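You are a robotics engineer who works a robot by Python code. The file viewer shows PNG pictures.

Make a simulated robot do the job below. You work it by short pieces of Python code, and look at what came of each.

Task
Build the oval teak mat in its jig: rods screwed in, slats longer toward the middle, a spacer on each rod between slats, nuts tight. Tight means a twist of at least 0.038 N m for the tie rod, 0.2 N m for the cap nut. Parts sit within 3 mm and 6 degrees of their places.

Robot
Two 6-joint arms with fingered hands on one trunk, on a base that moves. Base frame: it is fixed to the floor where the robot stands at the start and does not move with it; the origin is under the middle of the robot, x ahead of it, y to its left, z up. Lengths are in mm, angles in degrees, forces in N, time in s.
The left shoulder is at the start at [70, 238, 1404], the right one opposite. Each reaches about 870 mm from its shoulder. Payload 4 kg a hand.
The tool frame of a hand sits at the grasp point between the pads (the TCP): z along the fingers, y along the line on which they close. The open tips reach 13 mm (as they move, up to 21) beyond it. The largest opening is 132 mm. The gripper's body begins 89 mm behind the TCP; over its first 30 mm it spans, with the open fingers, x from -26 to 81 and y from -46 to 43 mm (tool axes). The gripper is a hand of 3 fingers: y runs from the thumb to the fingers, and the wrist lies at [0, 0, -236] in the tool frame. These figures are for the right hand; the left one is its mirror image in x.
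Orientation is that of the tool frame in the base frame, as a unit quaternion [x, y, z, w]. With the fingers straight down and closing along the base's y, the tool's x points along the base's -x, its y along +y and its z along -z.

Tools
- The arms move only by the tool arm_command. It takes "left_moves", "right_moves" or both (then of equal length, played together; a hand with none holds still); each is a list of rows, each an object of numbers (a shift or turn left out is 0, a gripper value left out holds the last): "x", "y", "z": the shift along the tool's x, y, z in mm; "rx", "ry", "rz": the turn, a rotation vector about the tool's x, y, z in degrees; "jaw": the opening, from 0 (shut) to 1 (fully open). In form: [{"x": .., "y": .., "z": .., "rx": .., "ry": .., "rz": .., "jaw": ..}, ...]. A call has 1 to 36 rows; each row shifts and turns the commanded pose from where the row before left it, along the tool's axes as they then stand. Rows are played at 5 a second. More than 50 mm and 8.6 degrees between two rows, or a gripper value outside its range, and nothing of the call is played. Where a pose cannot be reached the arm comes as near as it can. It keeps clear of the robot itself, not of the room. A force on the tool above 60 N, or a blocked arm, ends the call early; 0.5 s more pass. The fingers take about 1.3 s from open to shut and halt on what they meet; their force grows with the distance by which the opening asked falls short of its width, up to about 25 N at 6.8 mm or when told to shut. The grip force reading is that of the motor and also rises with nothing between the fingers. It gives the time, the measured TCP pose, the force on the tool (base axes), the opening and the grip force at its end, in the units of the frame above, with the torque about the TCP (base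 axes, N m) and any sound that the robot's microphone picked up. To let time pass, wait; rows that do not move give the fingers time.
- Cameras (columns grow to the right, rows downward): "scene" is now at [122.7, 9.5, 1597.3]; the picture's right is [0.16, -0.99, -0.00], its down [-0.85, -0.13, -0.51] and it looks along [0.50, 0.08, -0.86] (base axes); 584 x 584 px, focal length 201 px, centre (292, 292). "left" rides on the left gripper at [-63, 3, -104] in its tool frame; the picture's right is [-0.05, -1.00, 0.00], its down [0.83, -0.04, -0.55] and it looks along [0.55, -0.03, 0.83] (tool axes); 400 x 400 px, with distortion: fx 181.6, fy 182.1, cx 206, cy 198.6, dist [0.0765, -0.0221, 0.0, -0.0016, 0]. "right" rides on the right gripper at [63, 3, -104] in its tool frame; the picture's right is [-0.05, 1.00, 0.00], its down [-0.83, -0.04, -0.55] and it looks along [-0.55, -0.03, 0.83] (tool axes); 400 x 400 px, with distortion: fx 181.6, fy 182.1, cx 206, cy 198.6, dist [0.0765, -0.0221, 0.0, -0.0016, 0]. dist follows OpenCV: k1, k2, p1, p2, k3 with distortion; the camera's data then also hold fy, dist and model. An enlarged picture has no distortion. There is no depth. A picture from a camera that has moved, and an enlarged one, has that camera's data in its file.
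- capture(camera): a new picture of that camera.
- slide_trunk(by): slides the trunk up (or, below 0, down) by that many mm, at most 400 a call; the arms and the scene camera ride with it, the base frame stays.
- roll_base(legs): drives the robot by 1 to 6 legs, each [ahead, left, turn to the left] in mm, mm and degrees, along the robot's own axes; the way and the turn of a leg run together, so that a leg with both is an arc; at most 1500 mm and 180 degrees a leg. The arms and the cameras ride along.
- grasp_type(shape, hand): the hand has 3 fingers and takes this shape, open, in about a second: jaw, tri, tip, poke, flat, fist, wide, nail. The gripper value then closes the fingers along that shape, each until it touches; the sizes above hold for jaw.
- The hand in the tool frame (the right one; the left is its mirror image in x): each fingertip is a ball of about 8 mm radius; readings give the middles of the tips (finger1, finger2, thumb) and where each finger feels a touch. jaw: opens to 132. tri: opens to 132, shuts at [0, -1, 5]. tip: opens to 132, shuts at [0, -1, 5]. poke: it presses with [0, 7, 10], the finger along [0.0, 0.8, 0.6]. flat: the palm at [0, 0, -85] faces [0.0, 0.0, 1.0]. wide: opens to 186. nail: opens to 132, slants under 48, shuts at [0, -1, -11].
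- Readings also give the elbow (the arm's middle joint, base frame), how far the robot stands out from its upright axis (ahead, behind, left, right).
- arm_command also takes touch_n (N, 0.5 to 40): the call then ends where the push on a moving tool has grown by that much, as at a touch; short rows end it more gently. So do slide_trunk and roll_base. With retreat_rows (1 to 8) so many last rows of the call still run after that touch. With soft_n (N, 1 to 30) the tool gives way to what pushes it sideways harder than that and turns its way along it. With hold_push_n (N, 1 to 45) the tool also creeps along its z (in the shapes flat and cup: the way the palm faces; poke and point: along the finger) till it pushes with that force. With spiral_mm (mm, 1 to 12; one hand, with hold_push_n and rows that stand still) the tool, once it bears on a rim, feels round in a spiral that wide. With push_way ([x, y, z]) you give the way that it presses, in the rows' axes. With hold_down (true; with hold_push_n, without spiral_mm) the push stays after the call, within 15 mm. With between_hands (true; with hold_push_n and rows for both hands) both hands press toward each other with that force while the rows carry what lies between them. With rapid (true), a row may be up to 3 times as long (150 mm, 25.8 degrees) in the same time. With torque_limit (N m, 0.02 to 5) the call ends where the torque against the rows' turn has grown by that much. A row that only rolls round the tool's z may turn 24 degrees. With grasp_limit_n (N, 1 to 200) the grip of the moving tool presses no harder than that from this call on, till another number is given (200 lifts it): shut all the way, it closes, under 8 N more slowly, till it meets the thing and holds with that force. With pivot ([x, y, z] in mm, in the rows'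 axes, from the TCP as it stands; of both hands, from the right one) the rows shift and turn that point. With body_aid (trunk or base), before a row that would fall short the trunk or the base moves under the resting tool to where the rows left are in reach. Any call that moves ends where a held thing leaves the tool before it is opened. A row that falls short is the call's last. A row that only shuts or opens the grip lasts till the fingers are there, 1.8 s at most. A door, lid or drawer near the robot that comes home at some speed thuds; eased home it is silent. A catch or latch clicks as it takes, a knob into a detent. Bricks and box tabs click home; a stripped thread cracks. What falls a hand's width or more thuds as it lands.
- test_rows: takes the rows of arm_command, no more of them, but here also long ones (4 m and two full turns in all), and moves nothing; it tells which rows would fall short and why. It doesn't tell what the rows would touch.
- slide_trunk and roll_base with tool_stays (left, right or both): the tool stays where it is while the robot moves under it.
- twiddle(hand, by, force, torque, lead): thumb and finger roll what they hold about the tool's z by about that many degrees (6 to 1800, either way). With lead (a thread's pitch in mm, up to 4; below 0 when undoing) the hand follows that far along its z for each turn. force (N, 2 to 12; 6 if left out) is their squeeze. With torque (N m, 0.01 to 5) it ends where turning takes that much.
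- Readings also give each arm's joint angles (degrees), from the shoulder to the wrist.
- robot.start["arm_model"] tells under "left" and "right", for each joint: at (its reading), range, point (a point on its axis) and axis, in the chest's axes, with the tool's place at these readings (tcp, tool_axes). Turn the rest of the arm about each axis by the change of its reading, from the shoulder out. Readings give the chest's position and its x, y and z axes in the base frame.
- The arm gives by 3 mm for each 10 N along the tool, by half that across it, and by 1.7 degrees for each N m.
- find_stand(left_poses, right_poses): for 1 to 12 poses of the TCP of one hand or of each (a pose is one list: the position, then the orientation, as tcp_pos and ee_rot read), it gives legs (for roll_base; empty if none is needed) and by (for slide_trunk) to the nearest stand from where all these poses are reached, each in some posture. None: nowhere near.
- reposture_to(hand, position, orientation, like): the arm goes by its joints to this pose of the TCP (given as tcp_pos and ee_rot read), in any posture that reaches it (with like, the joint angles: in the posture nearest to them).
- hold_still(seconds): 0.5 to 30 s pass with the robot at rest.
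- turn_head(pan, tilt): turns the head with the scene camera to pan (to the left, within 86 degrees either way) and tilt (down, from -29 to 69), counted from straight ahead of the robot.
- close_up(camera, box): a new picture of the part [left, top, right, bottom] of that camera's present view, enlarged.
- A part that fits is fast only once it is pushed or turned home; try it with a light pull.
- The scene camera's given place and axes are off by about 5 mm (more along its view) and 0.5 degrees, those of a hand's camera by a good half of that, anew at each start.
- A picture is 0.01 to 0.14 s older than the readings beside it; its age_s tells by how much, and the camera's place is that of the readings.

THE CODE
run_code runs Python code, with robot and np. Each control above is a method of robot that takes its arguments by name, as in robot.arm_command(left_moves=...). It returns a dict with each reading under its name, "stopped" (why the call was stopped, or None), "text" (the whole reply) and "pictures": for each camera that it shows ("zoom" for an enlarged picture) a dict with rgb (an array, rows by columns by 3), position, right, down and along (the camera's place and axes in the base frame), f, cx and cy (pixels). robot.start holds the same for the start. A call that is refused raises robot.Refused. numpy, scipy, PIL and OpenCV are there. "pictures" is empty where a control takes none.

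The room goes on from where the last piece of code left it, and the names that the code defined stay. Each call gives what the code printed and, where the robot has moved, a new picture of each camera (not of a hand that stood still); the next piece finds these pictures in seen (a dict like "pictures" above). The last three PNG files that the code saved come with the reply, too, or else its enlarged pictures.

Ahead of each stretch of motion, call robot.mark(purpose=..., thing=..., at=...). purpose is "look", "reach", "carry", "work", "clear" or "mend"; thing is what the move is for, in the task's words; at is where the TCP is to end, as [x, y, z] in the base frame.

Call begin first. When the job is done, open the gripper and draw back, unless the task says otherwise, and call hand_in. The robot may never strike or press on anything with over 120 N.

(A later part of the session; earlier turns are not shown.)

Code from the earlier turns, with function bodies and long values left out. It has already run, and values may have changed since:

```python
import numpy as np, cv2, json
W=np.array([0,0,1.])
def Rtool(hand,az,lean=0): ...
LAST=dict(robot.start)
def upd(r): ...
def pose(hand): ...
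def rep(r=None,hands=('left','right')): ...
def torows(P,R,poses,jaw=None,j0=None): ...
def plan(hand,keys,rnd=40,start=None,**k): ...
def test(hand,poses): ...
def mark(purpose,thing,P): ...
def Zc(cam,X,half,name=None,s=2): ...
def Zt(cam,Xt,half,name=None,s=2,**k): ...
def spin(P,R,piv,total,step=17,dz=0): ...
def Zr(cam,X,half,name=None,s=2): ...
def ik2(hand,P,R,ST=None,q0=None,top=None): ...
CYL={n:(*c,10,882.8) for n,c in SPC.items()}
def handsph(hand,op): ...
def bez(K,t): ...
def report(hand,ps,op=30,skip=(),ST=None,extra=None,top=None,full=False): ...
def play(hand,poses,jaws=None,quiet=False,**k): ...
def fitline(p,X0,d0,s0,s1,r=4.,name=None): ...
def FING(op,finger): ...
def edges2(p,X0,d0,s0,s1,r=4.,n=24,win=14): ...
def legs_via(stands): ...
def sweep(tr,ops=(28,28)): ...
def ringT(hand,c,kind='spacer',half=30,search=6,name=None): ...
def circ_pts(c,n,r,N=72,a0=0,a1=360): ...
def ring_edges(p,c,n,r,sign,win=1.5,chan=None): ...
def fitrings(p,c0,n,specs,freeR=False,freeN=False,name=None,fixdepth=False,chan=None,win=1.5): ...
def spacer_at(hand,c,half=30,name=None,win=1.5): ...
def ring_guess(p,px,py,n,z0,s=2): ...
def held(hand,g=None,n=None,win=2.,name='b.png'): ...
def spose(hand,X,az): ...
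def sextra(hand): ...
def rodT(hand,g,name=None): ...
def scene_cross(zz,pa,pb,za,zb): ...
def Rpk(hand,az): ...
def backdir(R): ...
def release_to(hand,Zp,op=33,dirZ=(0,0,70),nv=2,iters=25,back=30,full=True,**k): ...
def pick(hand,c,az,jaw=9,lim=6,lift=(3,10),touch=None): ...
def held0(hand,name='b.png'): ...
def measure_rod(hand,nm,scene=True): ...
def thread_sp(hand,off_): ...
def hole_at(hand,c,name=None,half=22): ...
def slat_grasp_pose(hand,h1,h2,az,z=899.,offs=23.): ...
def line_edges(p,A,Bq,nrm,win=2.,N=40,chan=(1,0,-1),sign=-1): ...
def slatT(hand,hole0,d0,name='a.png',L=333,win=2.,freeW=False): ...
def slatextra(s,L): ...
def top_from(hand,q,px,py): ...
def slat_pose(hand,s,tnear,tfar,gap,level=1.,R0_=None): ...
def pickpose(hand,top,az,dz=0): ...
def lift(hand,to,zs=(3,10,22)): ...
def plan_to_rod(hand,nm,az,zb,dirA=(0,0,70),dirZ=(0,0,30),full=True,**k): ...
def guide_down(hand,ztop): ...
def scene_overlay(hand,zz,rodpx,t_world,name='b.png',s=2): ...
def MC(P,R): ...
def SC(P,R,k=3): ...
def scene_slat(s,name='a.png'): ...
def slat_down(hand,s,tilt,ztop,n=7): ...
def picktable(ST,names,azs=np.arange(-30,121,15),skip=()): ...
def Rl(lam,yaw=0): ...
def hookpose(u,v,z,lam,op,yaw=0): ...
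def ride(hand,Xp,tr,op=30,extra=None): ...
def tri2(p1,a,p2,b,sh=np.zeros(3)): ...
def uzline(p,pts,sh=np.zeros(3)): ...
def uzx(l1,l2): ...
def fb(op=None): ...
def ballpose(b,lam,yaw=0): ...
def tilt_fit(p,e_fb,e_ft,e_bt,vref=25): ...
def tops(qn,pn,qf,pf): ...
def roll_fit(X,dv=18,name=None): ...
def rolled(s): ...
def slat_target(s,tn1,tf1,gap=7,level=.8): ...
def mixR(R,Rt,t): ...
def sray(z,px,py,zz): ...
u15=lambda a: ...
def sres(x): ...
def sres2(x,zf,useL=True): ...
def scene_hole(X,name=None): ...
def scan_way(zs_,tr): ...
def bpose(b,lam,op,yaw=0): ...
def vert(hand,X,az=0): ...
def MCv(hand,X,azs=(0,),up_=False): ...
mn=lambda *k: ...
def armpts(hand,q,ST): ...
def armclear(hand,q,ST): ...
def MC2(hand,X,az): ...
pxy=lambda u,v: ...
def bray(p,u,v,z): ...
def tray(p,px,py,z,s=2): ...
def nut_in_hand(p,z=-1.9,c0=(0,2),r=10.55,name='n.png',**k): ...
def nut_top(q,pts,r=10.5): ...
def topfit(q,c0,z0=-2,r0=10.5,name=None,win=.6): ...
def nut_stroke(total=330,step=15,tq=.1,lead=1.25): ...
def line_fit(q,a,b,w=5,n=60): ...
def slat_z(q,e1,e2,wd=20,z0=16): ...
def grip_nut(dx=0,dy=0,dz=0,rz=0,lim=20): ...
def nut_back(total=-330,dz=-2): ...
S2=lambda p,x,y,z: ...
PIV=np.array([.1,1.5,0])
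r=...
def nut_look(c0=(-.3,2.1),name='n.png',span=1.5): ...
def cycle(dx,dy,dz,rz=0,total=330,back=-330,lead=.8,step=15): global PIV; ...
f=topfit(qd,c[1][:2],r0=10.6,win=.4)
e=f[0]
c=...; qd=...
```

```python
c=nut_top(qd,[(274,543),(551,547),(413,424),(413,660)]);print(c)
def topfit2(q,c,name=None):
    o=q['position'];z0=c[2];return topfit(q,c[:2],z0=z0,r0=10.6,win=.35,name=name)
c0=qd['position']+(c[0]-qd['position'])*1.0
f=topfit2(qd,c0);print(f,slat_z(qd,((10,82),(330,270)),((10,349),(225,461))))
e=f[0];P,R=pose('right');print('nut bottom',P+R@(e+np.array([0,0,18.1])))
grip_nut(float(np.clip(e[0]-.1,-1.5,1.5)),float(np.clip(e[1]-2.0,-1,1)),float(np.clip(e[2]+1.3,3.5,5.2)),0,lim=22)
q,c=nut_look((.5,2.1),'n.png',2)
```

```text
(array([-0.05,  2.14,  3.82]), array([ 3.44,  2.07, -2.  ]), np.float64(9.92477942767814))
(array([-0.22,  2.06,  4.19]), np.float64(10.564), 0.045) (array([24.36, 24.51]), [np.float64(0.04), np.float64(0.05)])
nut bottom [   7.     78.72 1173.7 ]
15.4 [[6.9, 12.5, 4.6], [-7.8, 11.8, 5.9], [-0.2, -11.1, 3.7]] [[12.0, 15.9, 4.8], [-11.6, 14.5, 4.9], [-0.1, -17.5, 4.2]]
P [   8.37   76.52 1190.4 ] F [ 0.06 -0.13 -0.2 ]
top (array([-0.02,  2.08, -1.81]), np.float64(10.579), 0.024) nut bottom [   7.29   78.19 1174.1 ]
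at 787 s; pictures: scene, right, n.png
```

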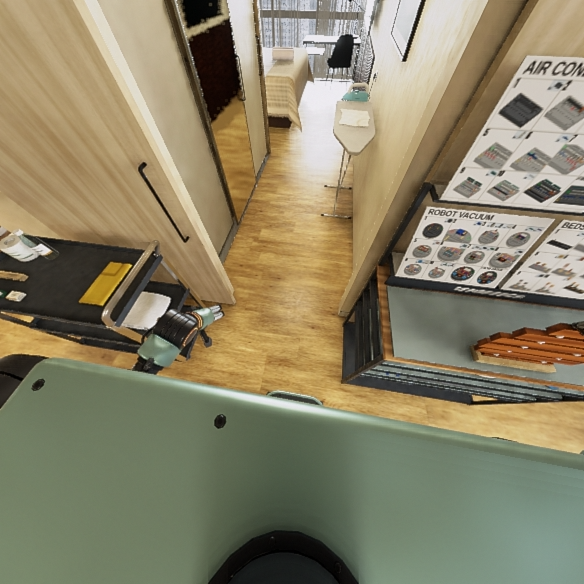

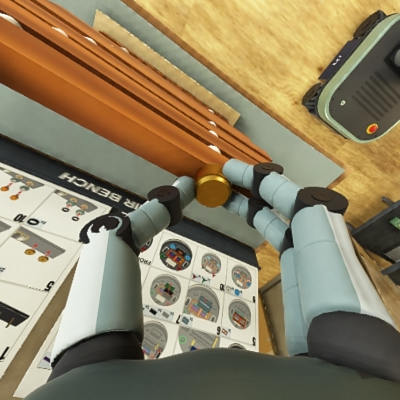

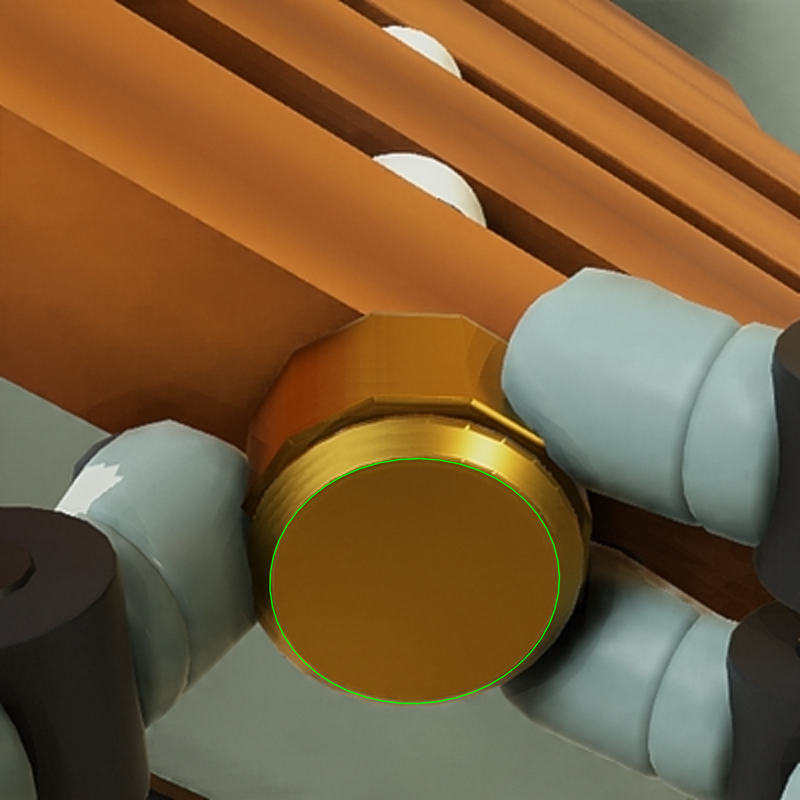

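```python
PIV=np.array([0,1.5,0])
r=nut_stroke(328,step=10,tq=.14,lead=.5)
q,c=nut_look((0,2.1),'n.png',2)
```

```text
stopped: stopped in row 19 (right hand): the torque grew by the amount asked; the commanded pose is now the measured one | t 791.7
right joints allow a turn about the tool's z of: [160.0, -180.0] stops so far: 1 stopped in row 19 (right hand): the torque grew by the amount asked; the commanded pose is now the measured one
right P [   5.99   78.65 1189.6 ] z [ 0.01 -0.01 -1.  ] x [0.75 0.67 0.  ] F [ 0.88 -1.86  0.  ] M [-0.04 -0.06  0.08] open 16.5 grip 21.8 q [39.8, 59.5, 0.0, 47.3, 42.5, -101.2, 11.6]
stand [-433.55  799.42    0.01 1491.8 ]
[[12.0, 15.9, 4.8], [-11.6, 14.5, 4.9], [0.3, -15.4, 3.1]] [[8.0, 11.6, 5.3], [-8.1, 11.1, 4.7], [-0.3, -10.9, 2.4]]
top (array([-0.64,  2.54, -1.64]), np.float64(10.563), 0.035) nut bottom [   7.32   76.22 1173.17]
at 792 s; pictures: scene, right, n.png
```

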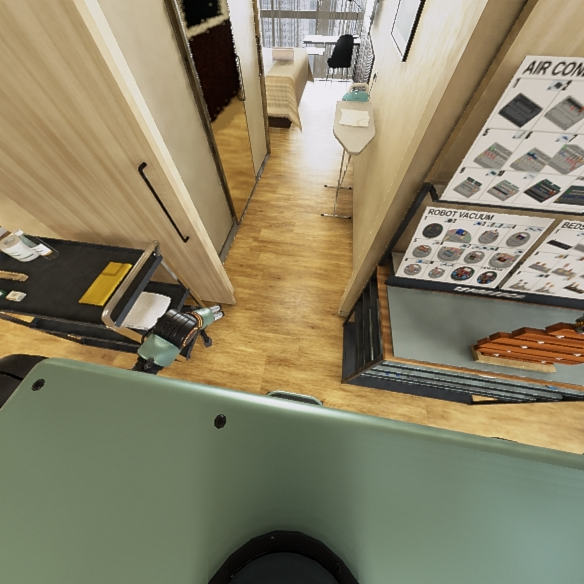

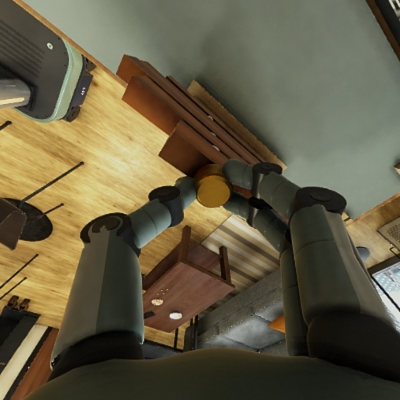

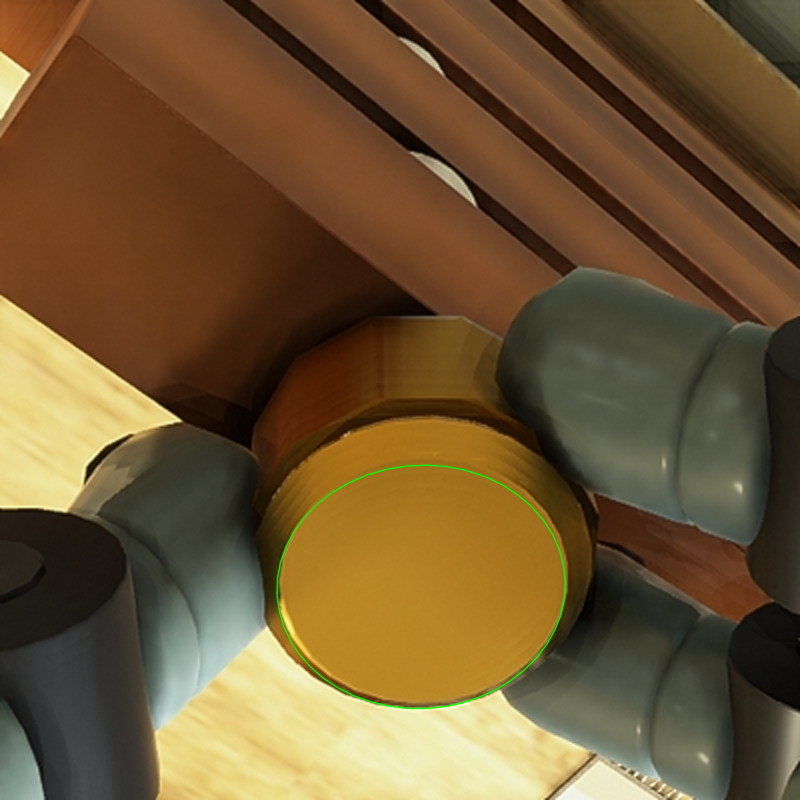

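```python
P,R=pose('right');rows=torows(P,R,spin(P,R,PIV,85,step=2.5))
r=robot.arm_command(right_moves=rows[:36],torque_limit=.25,grasp_limit_n=25);rep(r,('right',));print(r['right_fingertips'],r.get('right_touch'))
q,c=nut_look((-.6,2.6),'n.png',2)
```

```text
stopped: stopped in row 22 (right hand): the torque grew by the amount asked; the commanded pose is now the measured one | t 799.7
right joints allow a turn about the tool's z of: [110.0, -230.0] stops so far: 1 stopped in row 22 (right hand): the torque grew by the amount asked; the commanded pose is now the measured one
right P [   8.39   77.38 1189.1 ] z [ 0.01 -0.01 -1.  ] x [ 0.99 -0.14  0.01] F [-0.71  1.47  0.8 ] M [-0.    0.02  0.21] open 17.6 grip 25.6 q [40.9, 58.8, 0.0, 46.2, 41.2, -101.2, 60.9]
stand [-433.55  799.42    0.01 1491.8 ]
[[11.8, 14.8, 5.7], [-11.6, 14.5, 4.9], [-1.3, -16.7, 3.4]] [[8.0, 12.6, 4.8], [-8.6, 11.2, 4.9], [1.3, -10.6, 2.6]]
top (array([-0.52,  2.72, -1.95]), np.float64(10.594), 0.029) nut bottom [   7.57   74.67 1172.96]
at 800 s; pictures: scene, right, n.png
```

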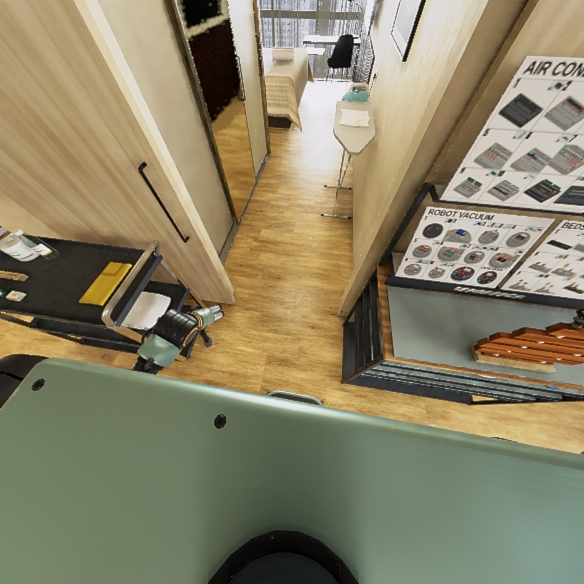

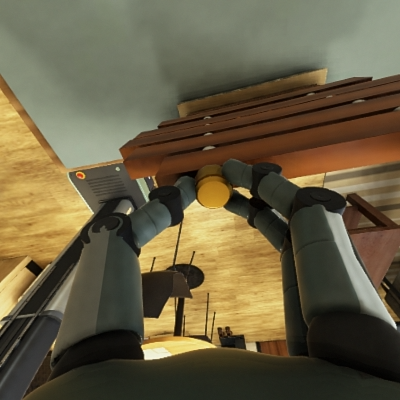

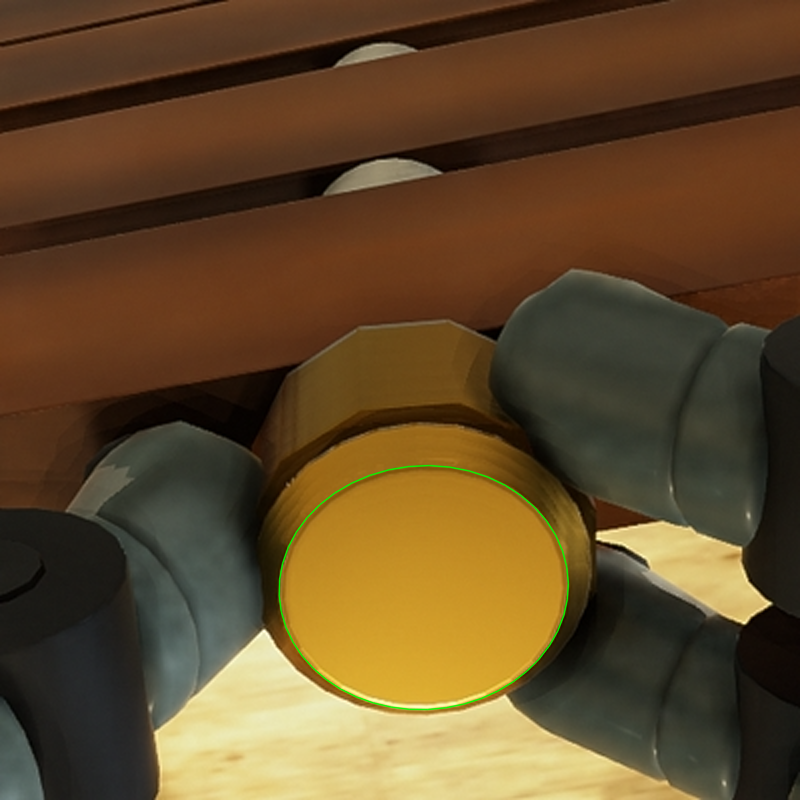

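```python
P,R=pose('right');rows=torows(P,R,spin(P,R,PIV,21,step=1.5))
r=robot.arm_command(right_moves=rows,torque_limit=.11);rep(r,('right',));print(r['right_fingertips'],r.get('right_touch'))
q,c=nut_look((-.6,2.6),'n.png',2)
```

```text
stopped: stopped in row 4 (right hand): the torque grew by the amount asked; the commanded pose is now the measured one | t 801.1
right joints allow a turn about the tool's z of: [100.0, -230.0] stops so far: 1 stopped in row 4 (right hand): the torque grew by the amount asked; the commanded pose is now the measured one
right P [   8.54   78.83 1189.8 ] z [ 0. -0. -1.] x [ 0.98 -0.2   0.  ] F [ 0.07  0.19 -0.1 ] M [-0.05 -0.01  0.27] open 17.4 grip 25.5 q [41.5, 58.6, 0.0, 45.7, 40.5, -101.4, 64.1]
stand [-433.55  799.42    0.01 1491.7 ]
[[11.8, 14.8, 5.7], [-11.9, 15.9, 5.7], [0.5, -16.4, 2.4]] [[8.5, 12.5, 4.9], [-9.1, 11.3, 4.2], [0.2, -11.3, 3.4]]
top (array([-0.61,  2.82, -1.95]), np.float64(10.595), 0.037) nut bottom [   7.37   76.12 1173.66]
at 801 s; pictures: scene, right, n.png
```

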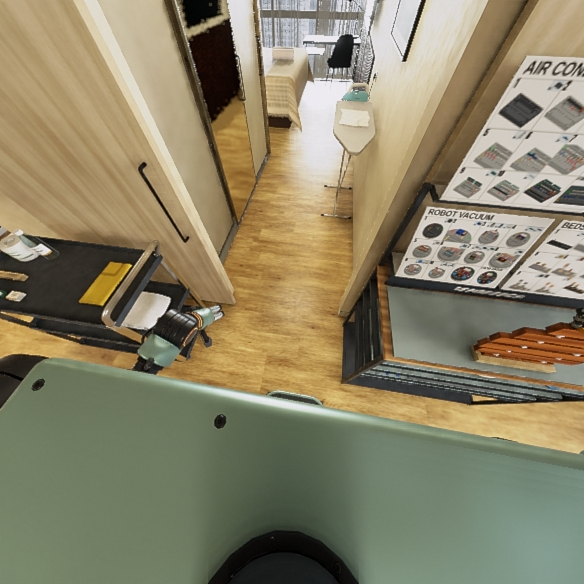

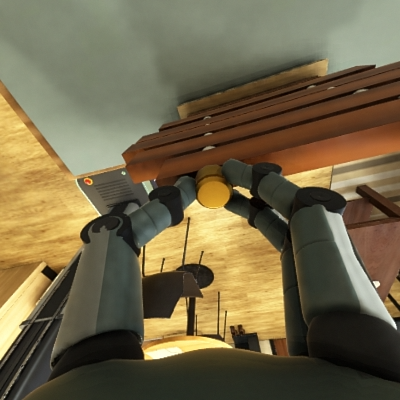

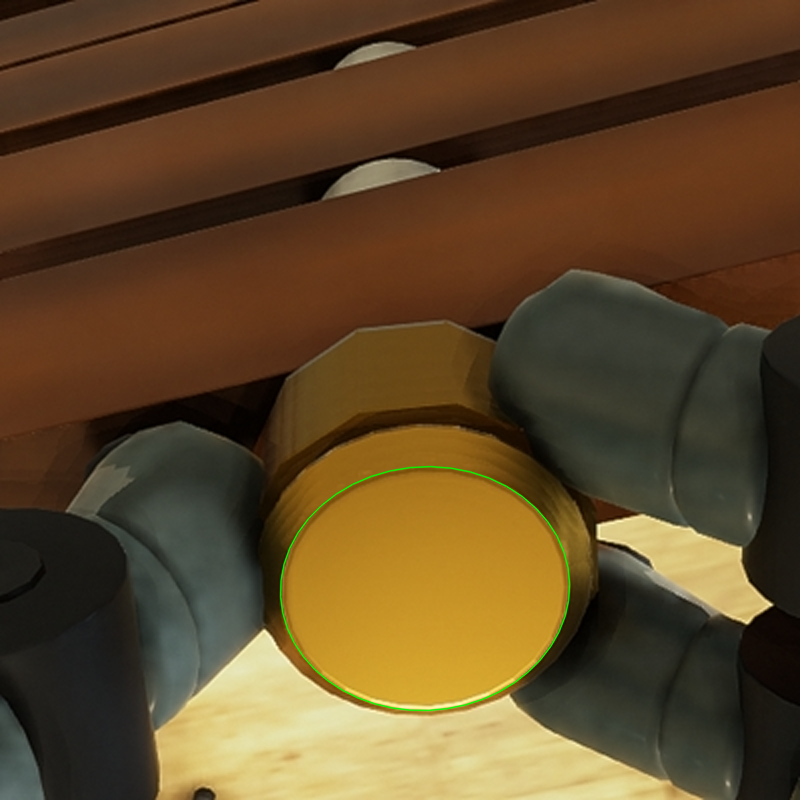

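```python
r=robot.hold_still(seconds=1.0);upd(r);print(r['right_moment'],r['right_force'],r['left_moment']);print([l for l in r['text'].split('\n') if 'mean' in l or 'moment' in l])
```

```text
[0.02, 0.0, 0.28] [-1.0, 1.0, 0.2] [0.01, 0.0, 0.03]
['left_mean force: [0.06, -0.29, -0.24]', 'left_moment: [0.01, 0.0, 0.03]', 'right_mean force: [-0.91, 0.5, 0.28]', 'right_moment: [0.02, 0.0, 0.28]']
at 802 s; pictures: scene
```

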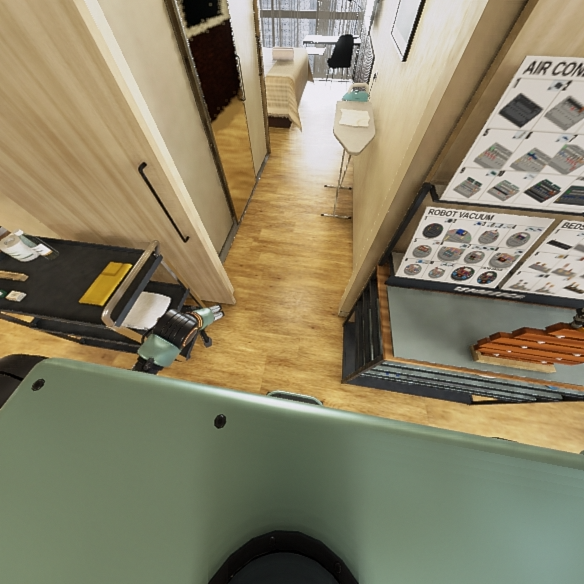

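```python
CYL['nL']=(7,77,14,1192)
P,R=pose('right')
for X in ([0,290,1200],[0,330,1180],[10,340,1170],[20,330,1200]):
    print(X,ik2('right',np.array(X,float),R))
keys=[(P+W*30,R),(np.array([10,150,1235.]),R),(np.array([12,325,1185.]),R)]
ps=plan('right',keys,rnd=[18,70],v=36)
report('right',ps,op=44,full=True);test('right',ps)
```

```text
[0, 290, 1200] (array([  10.81,   65.52,    0.  ,   99.4 ,   67.2 , -104.56,  110.6 ]), np.float64(7.242076451197562), np.float64(128.5132276853258))
[0, 330, 1180] (array([  10.55,   58.5 ,    0.  ,  104.29,   61.37, -107.72,  114.51]), np.float64(7.277833269366184), np.float64(128.5132276853258))
[10, 340, 1170] (array([  13.04,   52.7 ,    0.  ,  103.03,   55.64, -110.67,  112.78]), np.float64(4.3293693253441745), np.float64(128.5132276853258))
[20, 330, 1200] (array([  18.5 ,   52.83,    0.  ,  100.83,   56.06, -114.8 ,  111.21]), np.float64(0.20484668959454666), np.float64(128.5132276853258))
[[   8   79 1206   44   59   45   39 -103   63   11  129   10]
 [   9  101 1225   39   61   55   45 -107   70    8  129   20]
 [  10  133 1230   32   63   65   53 -108   79    7  129   27]
 [  10  166 1229   26   65   74   59 -108   86    7  129   46]
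 [  11  197 1222   21   66   81   62 -107   93    7  129   57]
 [  11  228 1213   17   65   87   64 -106   99    7  129   73]
 [  11  259 1204   16   63   92   64 -107  104    8  129   93]
 [  12  291 1195   15   60   97   62 -108  108    7  129  108]
 [  12  314 1188   15   57  100   59 -110  111    5  129  121]
 [  12  325 1185   15   55  101   58 -111  112    4  129  129]]
10 rows; margin 4.2 (row 9), arm 129, hand 10 (row 0), jump 10 end q [  15.   55.    0.  101.   58. -111.  112.]
every row is in reach
right fingertips at the last pose, as now bent (base frame): [[358.0, 275.0, 1179.0], [335.0, 270.0, 1178.0], [341.0, 305.0, 1180.0]]
at 802 s; pictures: scene
```

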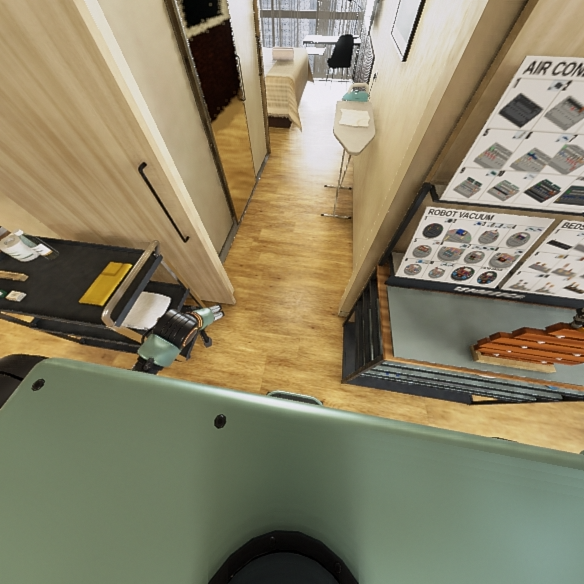

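```python
Re=Rtool('right',-120)
keys=[(P+W*30,R),(np.array([8,150,1234.]),mixR(R,Re,.35)),(np.array([-2,320,1190.]),Re)]
ps=plan('right',keys,rnd=[16,70],v=36)
report('right',ps,op=44)
mark('clear','cap nut',keys[-1][0])
rows=[{'jaw':32/132,'z':-.8}]+torows(P,R,ps);rows[2]['jaw']=50/132
r=robot.arm_command(right_moves=rows);rep(r)
pf=Zr('right',(7,40,1080),110,'n.png')
```

```text
12 rows; margin 5.8 (row 7), arm 129, hand 11 (row 0), jump 8 end q [  10.   62.    0.  104.   65. -106.   42.]
stopped: None | t 806.6
right joints allow a turn about the tool's z of: [120.0, -210.0] stops so far: 1
left P [ -66.01 1132.58 1049.4 ] z [ 0.51  0.17 -0.84] x [0.69 0.5  0.52] F [-0.82 -0.97 -0.4 ] M [ 0.   -0.02  0.01] open 32.2 grip 0.1 q [-32.9, 27.5, 0.0, 134.1, 3.1, -71.6, -35.6]
right P [  -0.55  318.99 1190.6 ] z [ 0. -0. -1.] x [ 0.51  0.86 -0.  ] F [ 0.15  0.37 -0.5 ] M [-0.03  0.    0.04] open 49.4 grip 0.1 q [10.4, 62.0, 0.0, 104.2, 64.9, -106.6, 43.5]
stand [-433.55  799.42    0.01 1491.8 ]
at 807 s; pictures: scene, right, n.png
```

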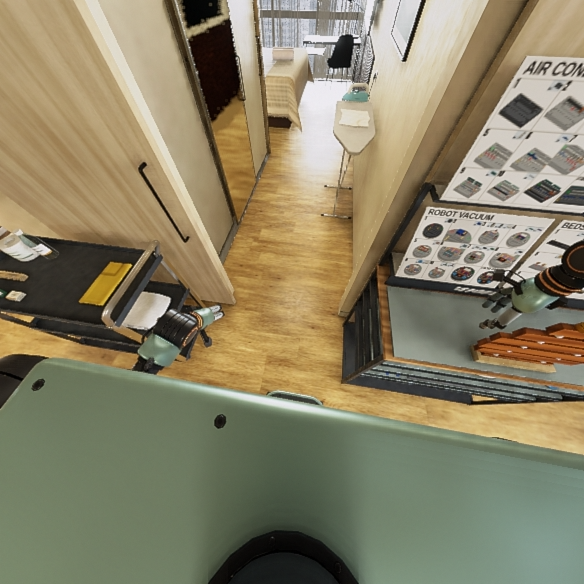

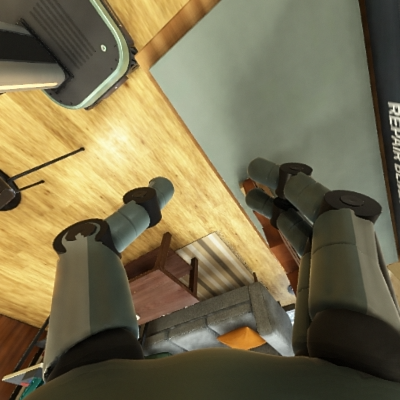

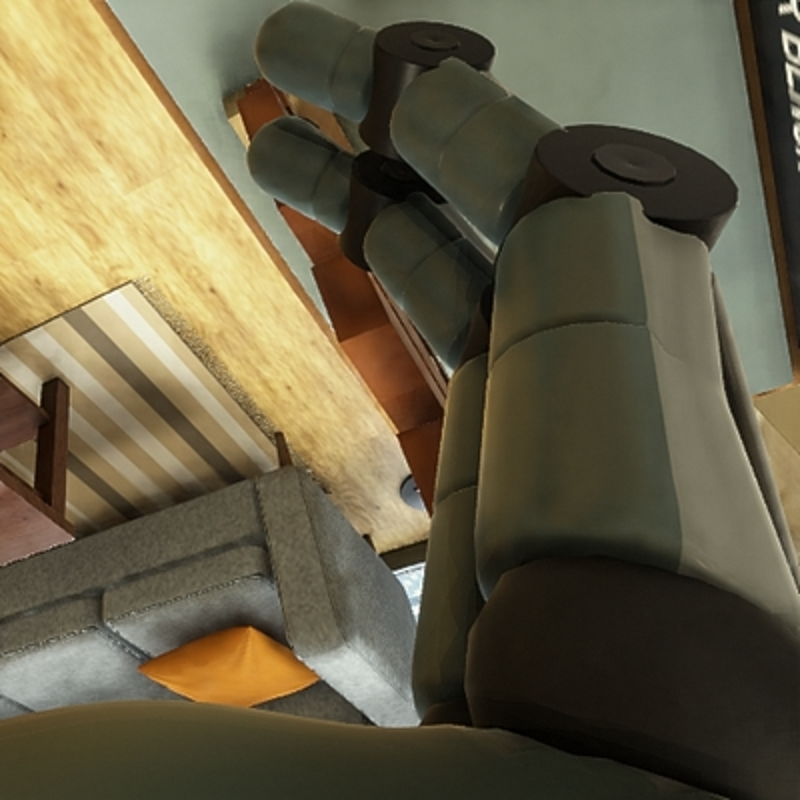

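```python
robot.mark(purpose='look',thing='teak mat',at=[float(x) for x in LAST['right_tcp_pos']])
r=robot.turn_head(pan=-45,tilt=45);upd(r)
zf=Zc('scene',(7,-3,1040),62,'s.png',2)
```

```text
at 808 s; pictures: scene, s.png
```

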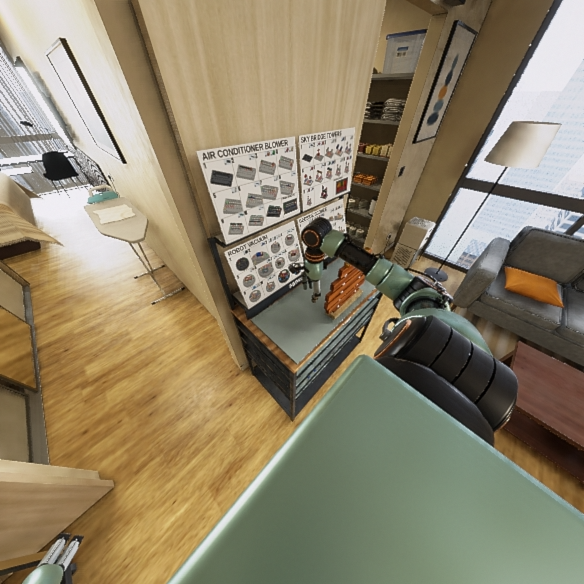

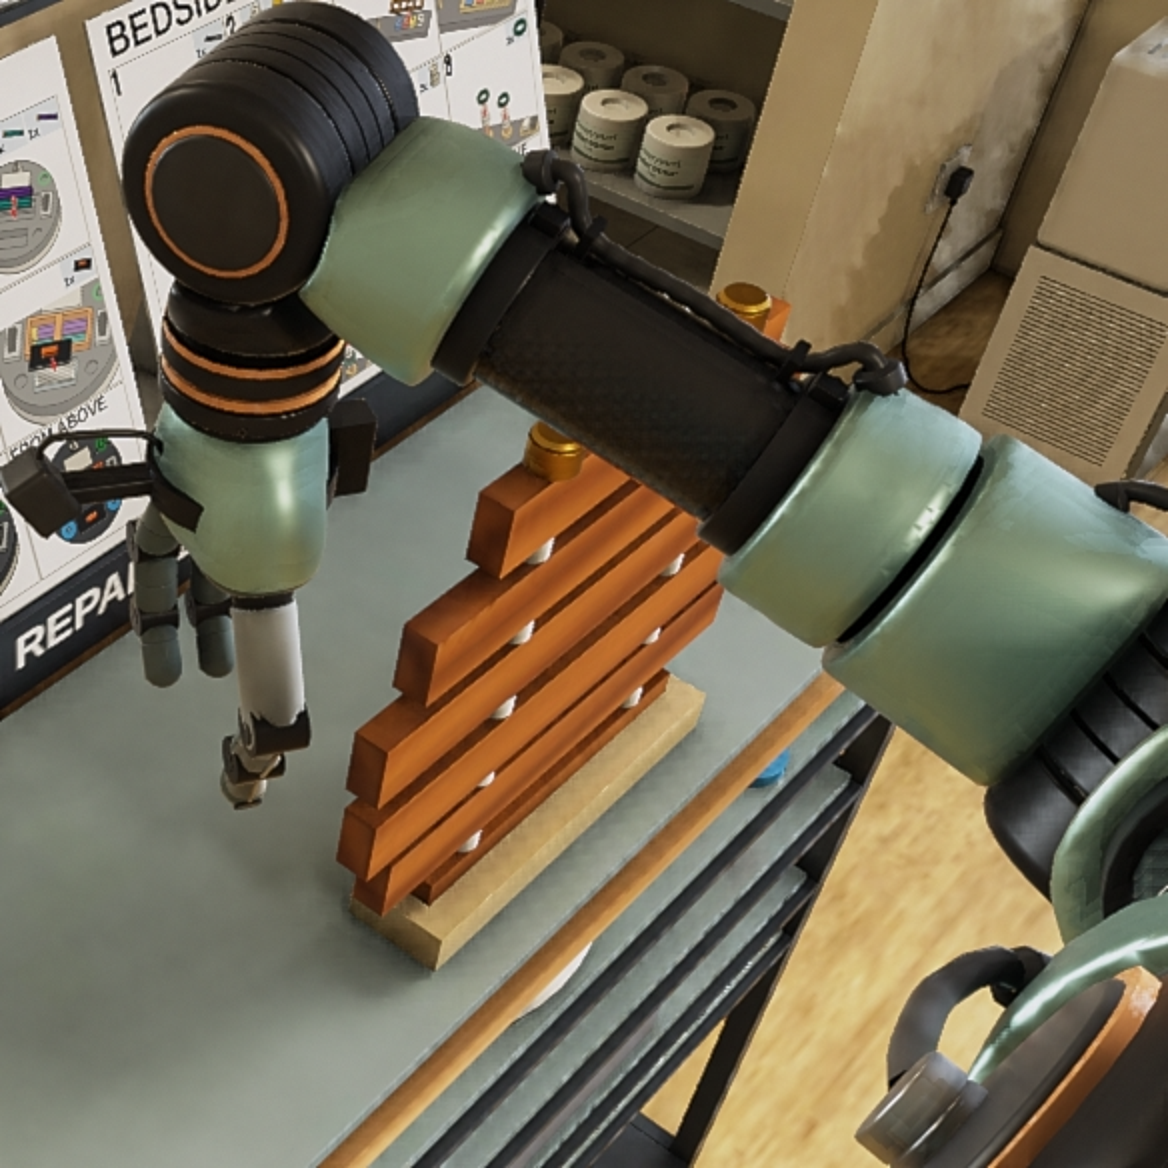

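```python
z1=Zc('scene',(7,77,1165),14,'a.png',1)
z2=Zc('scene',(7,30,930),26,'s.png',2)
```

```text
at 808 s; pictures: a.png, s.png
```

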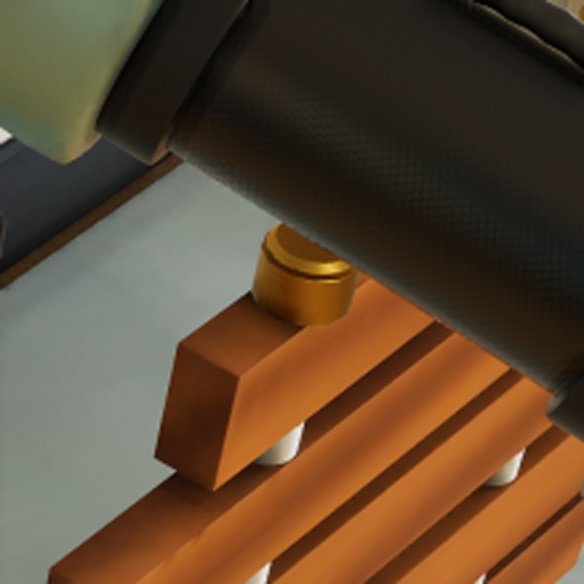

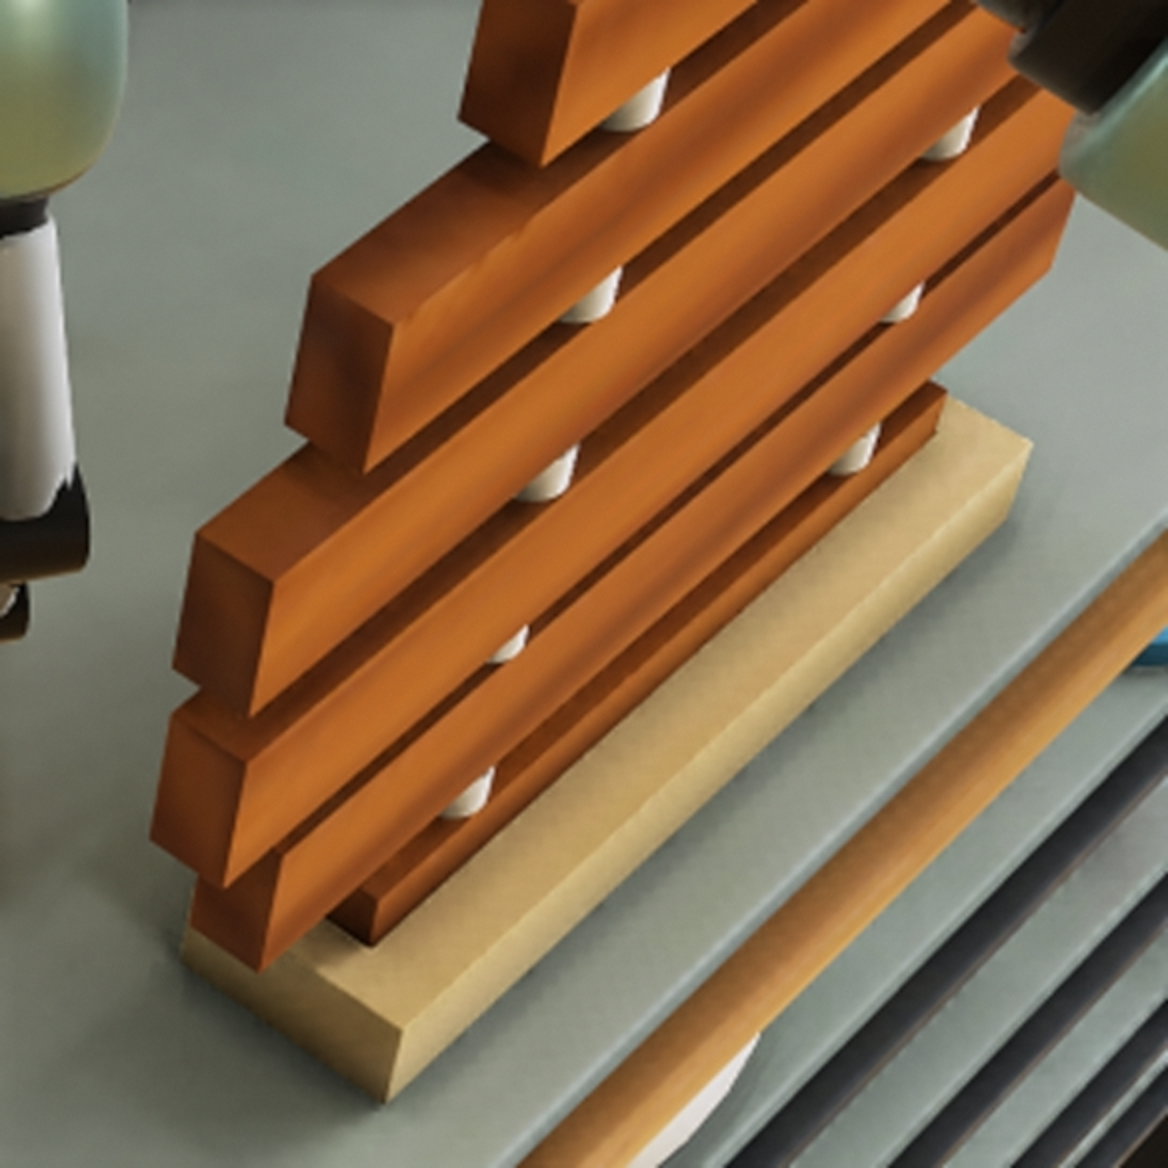

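Request:
hand_in()

```text
Handed in.
```

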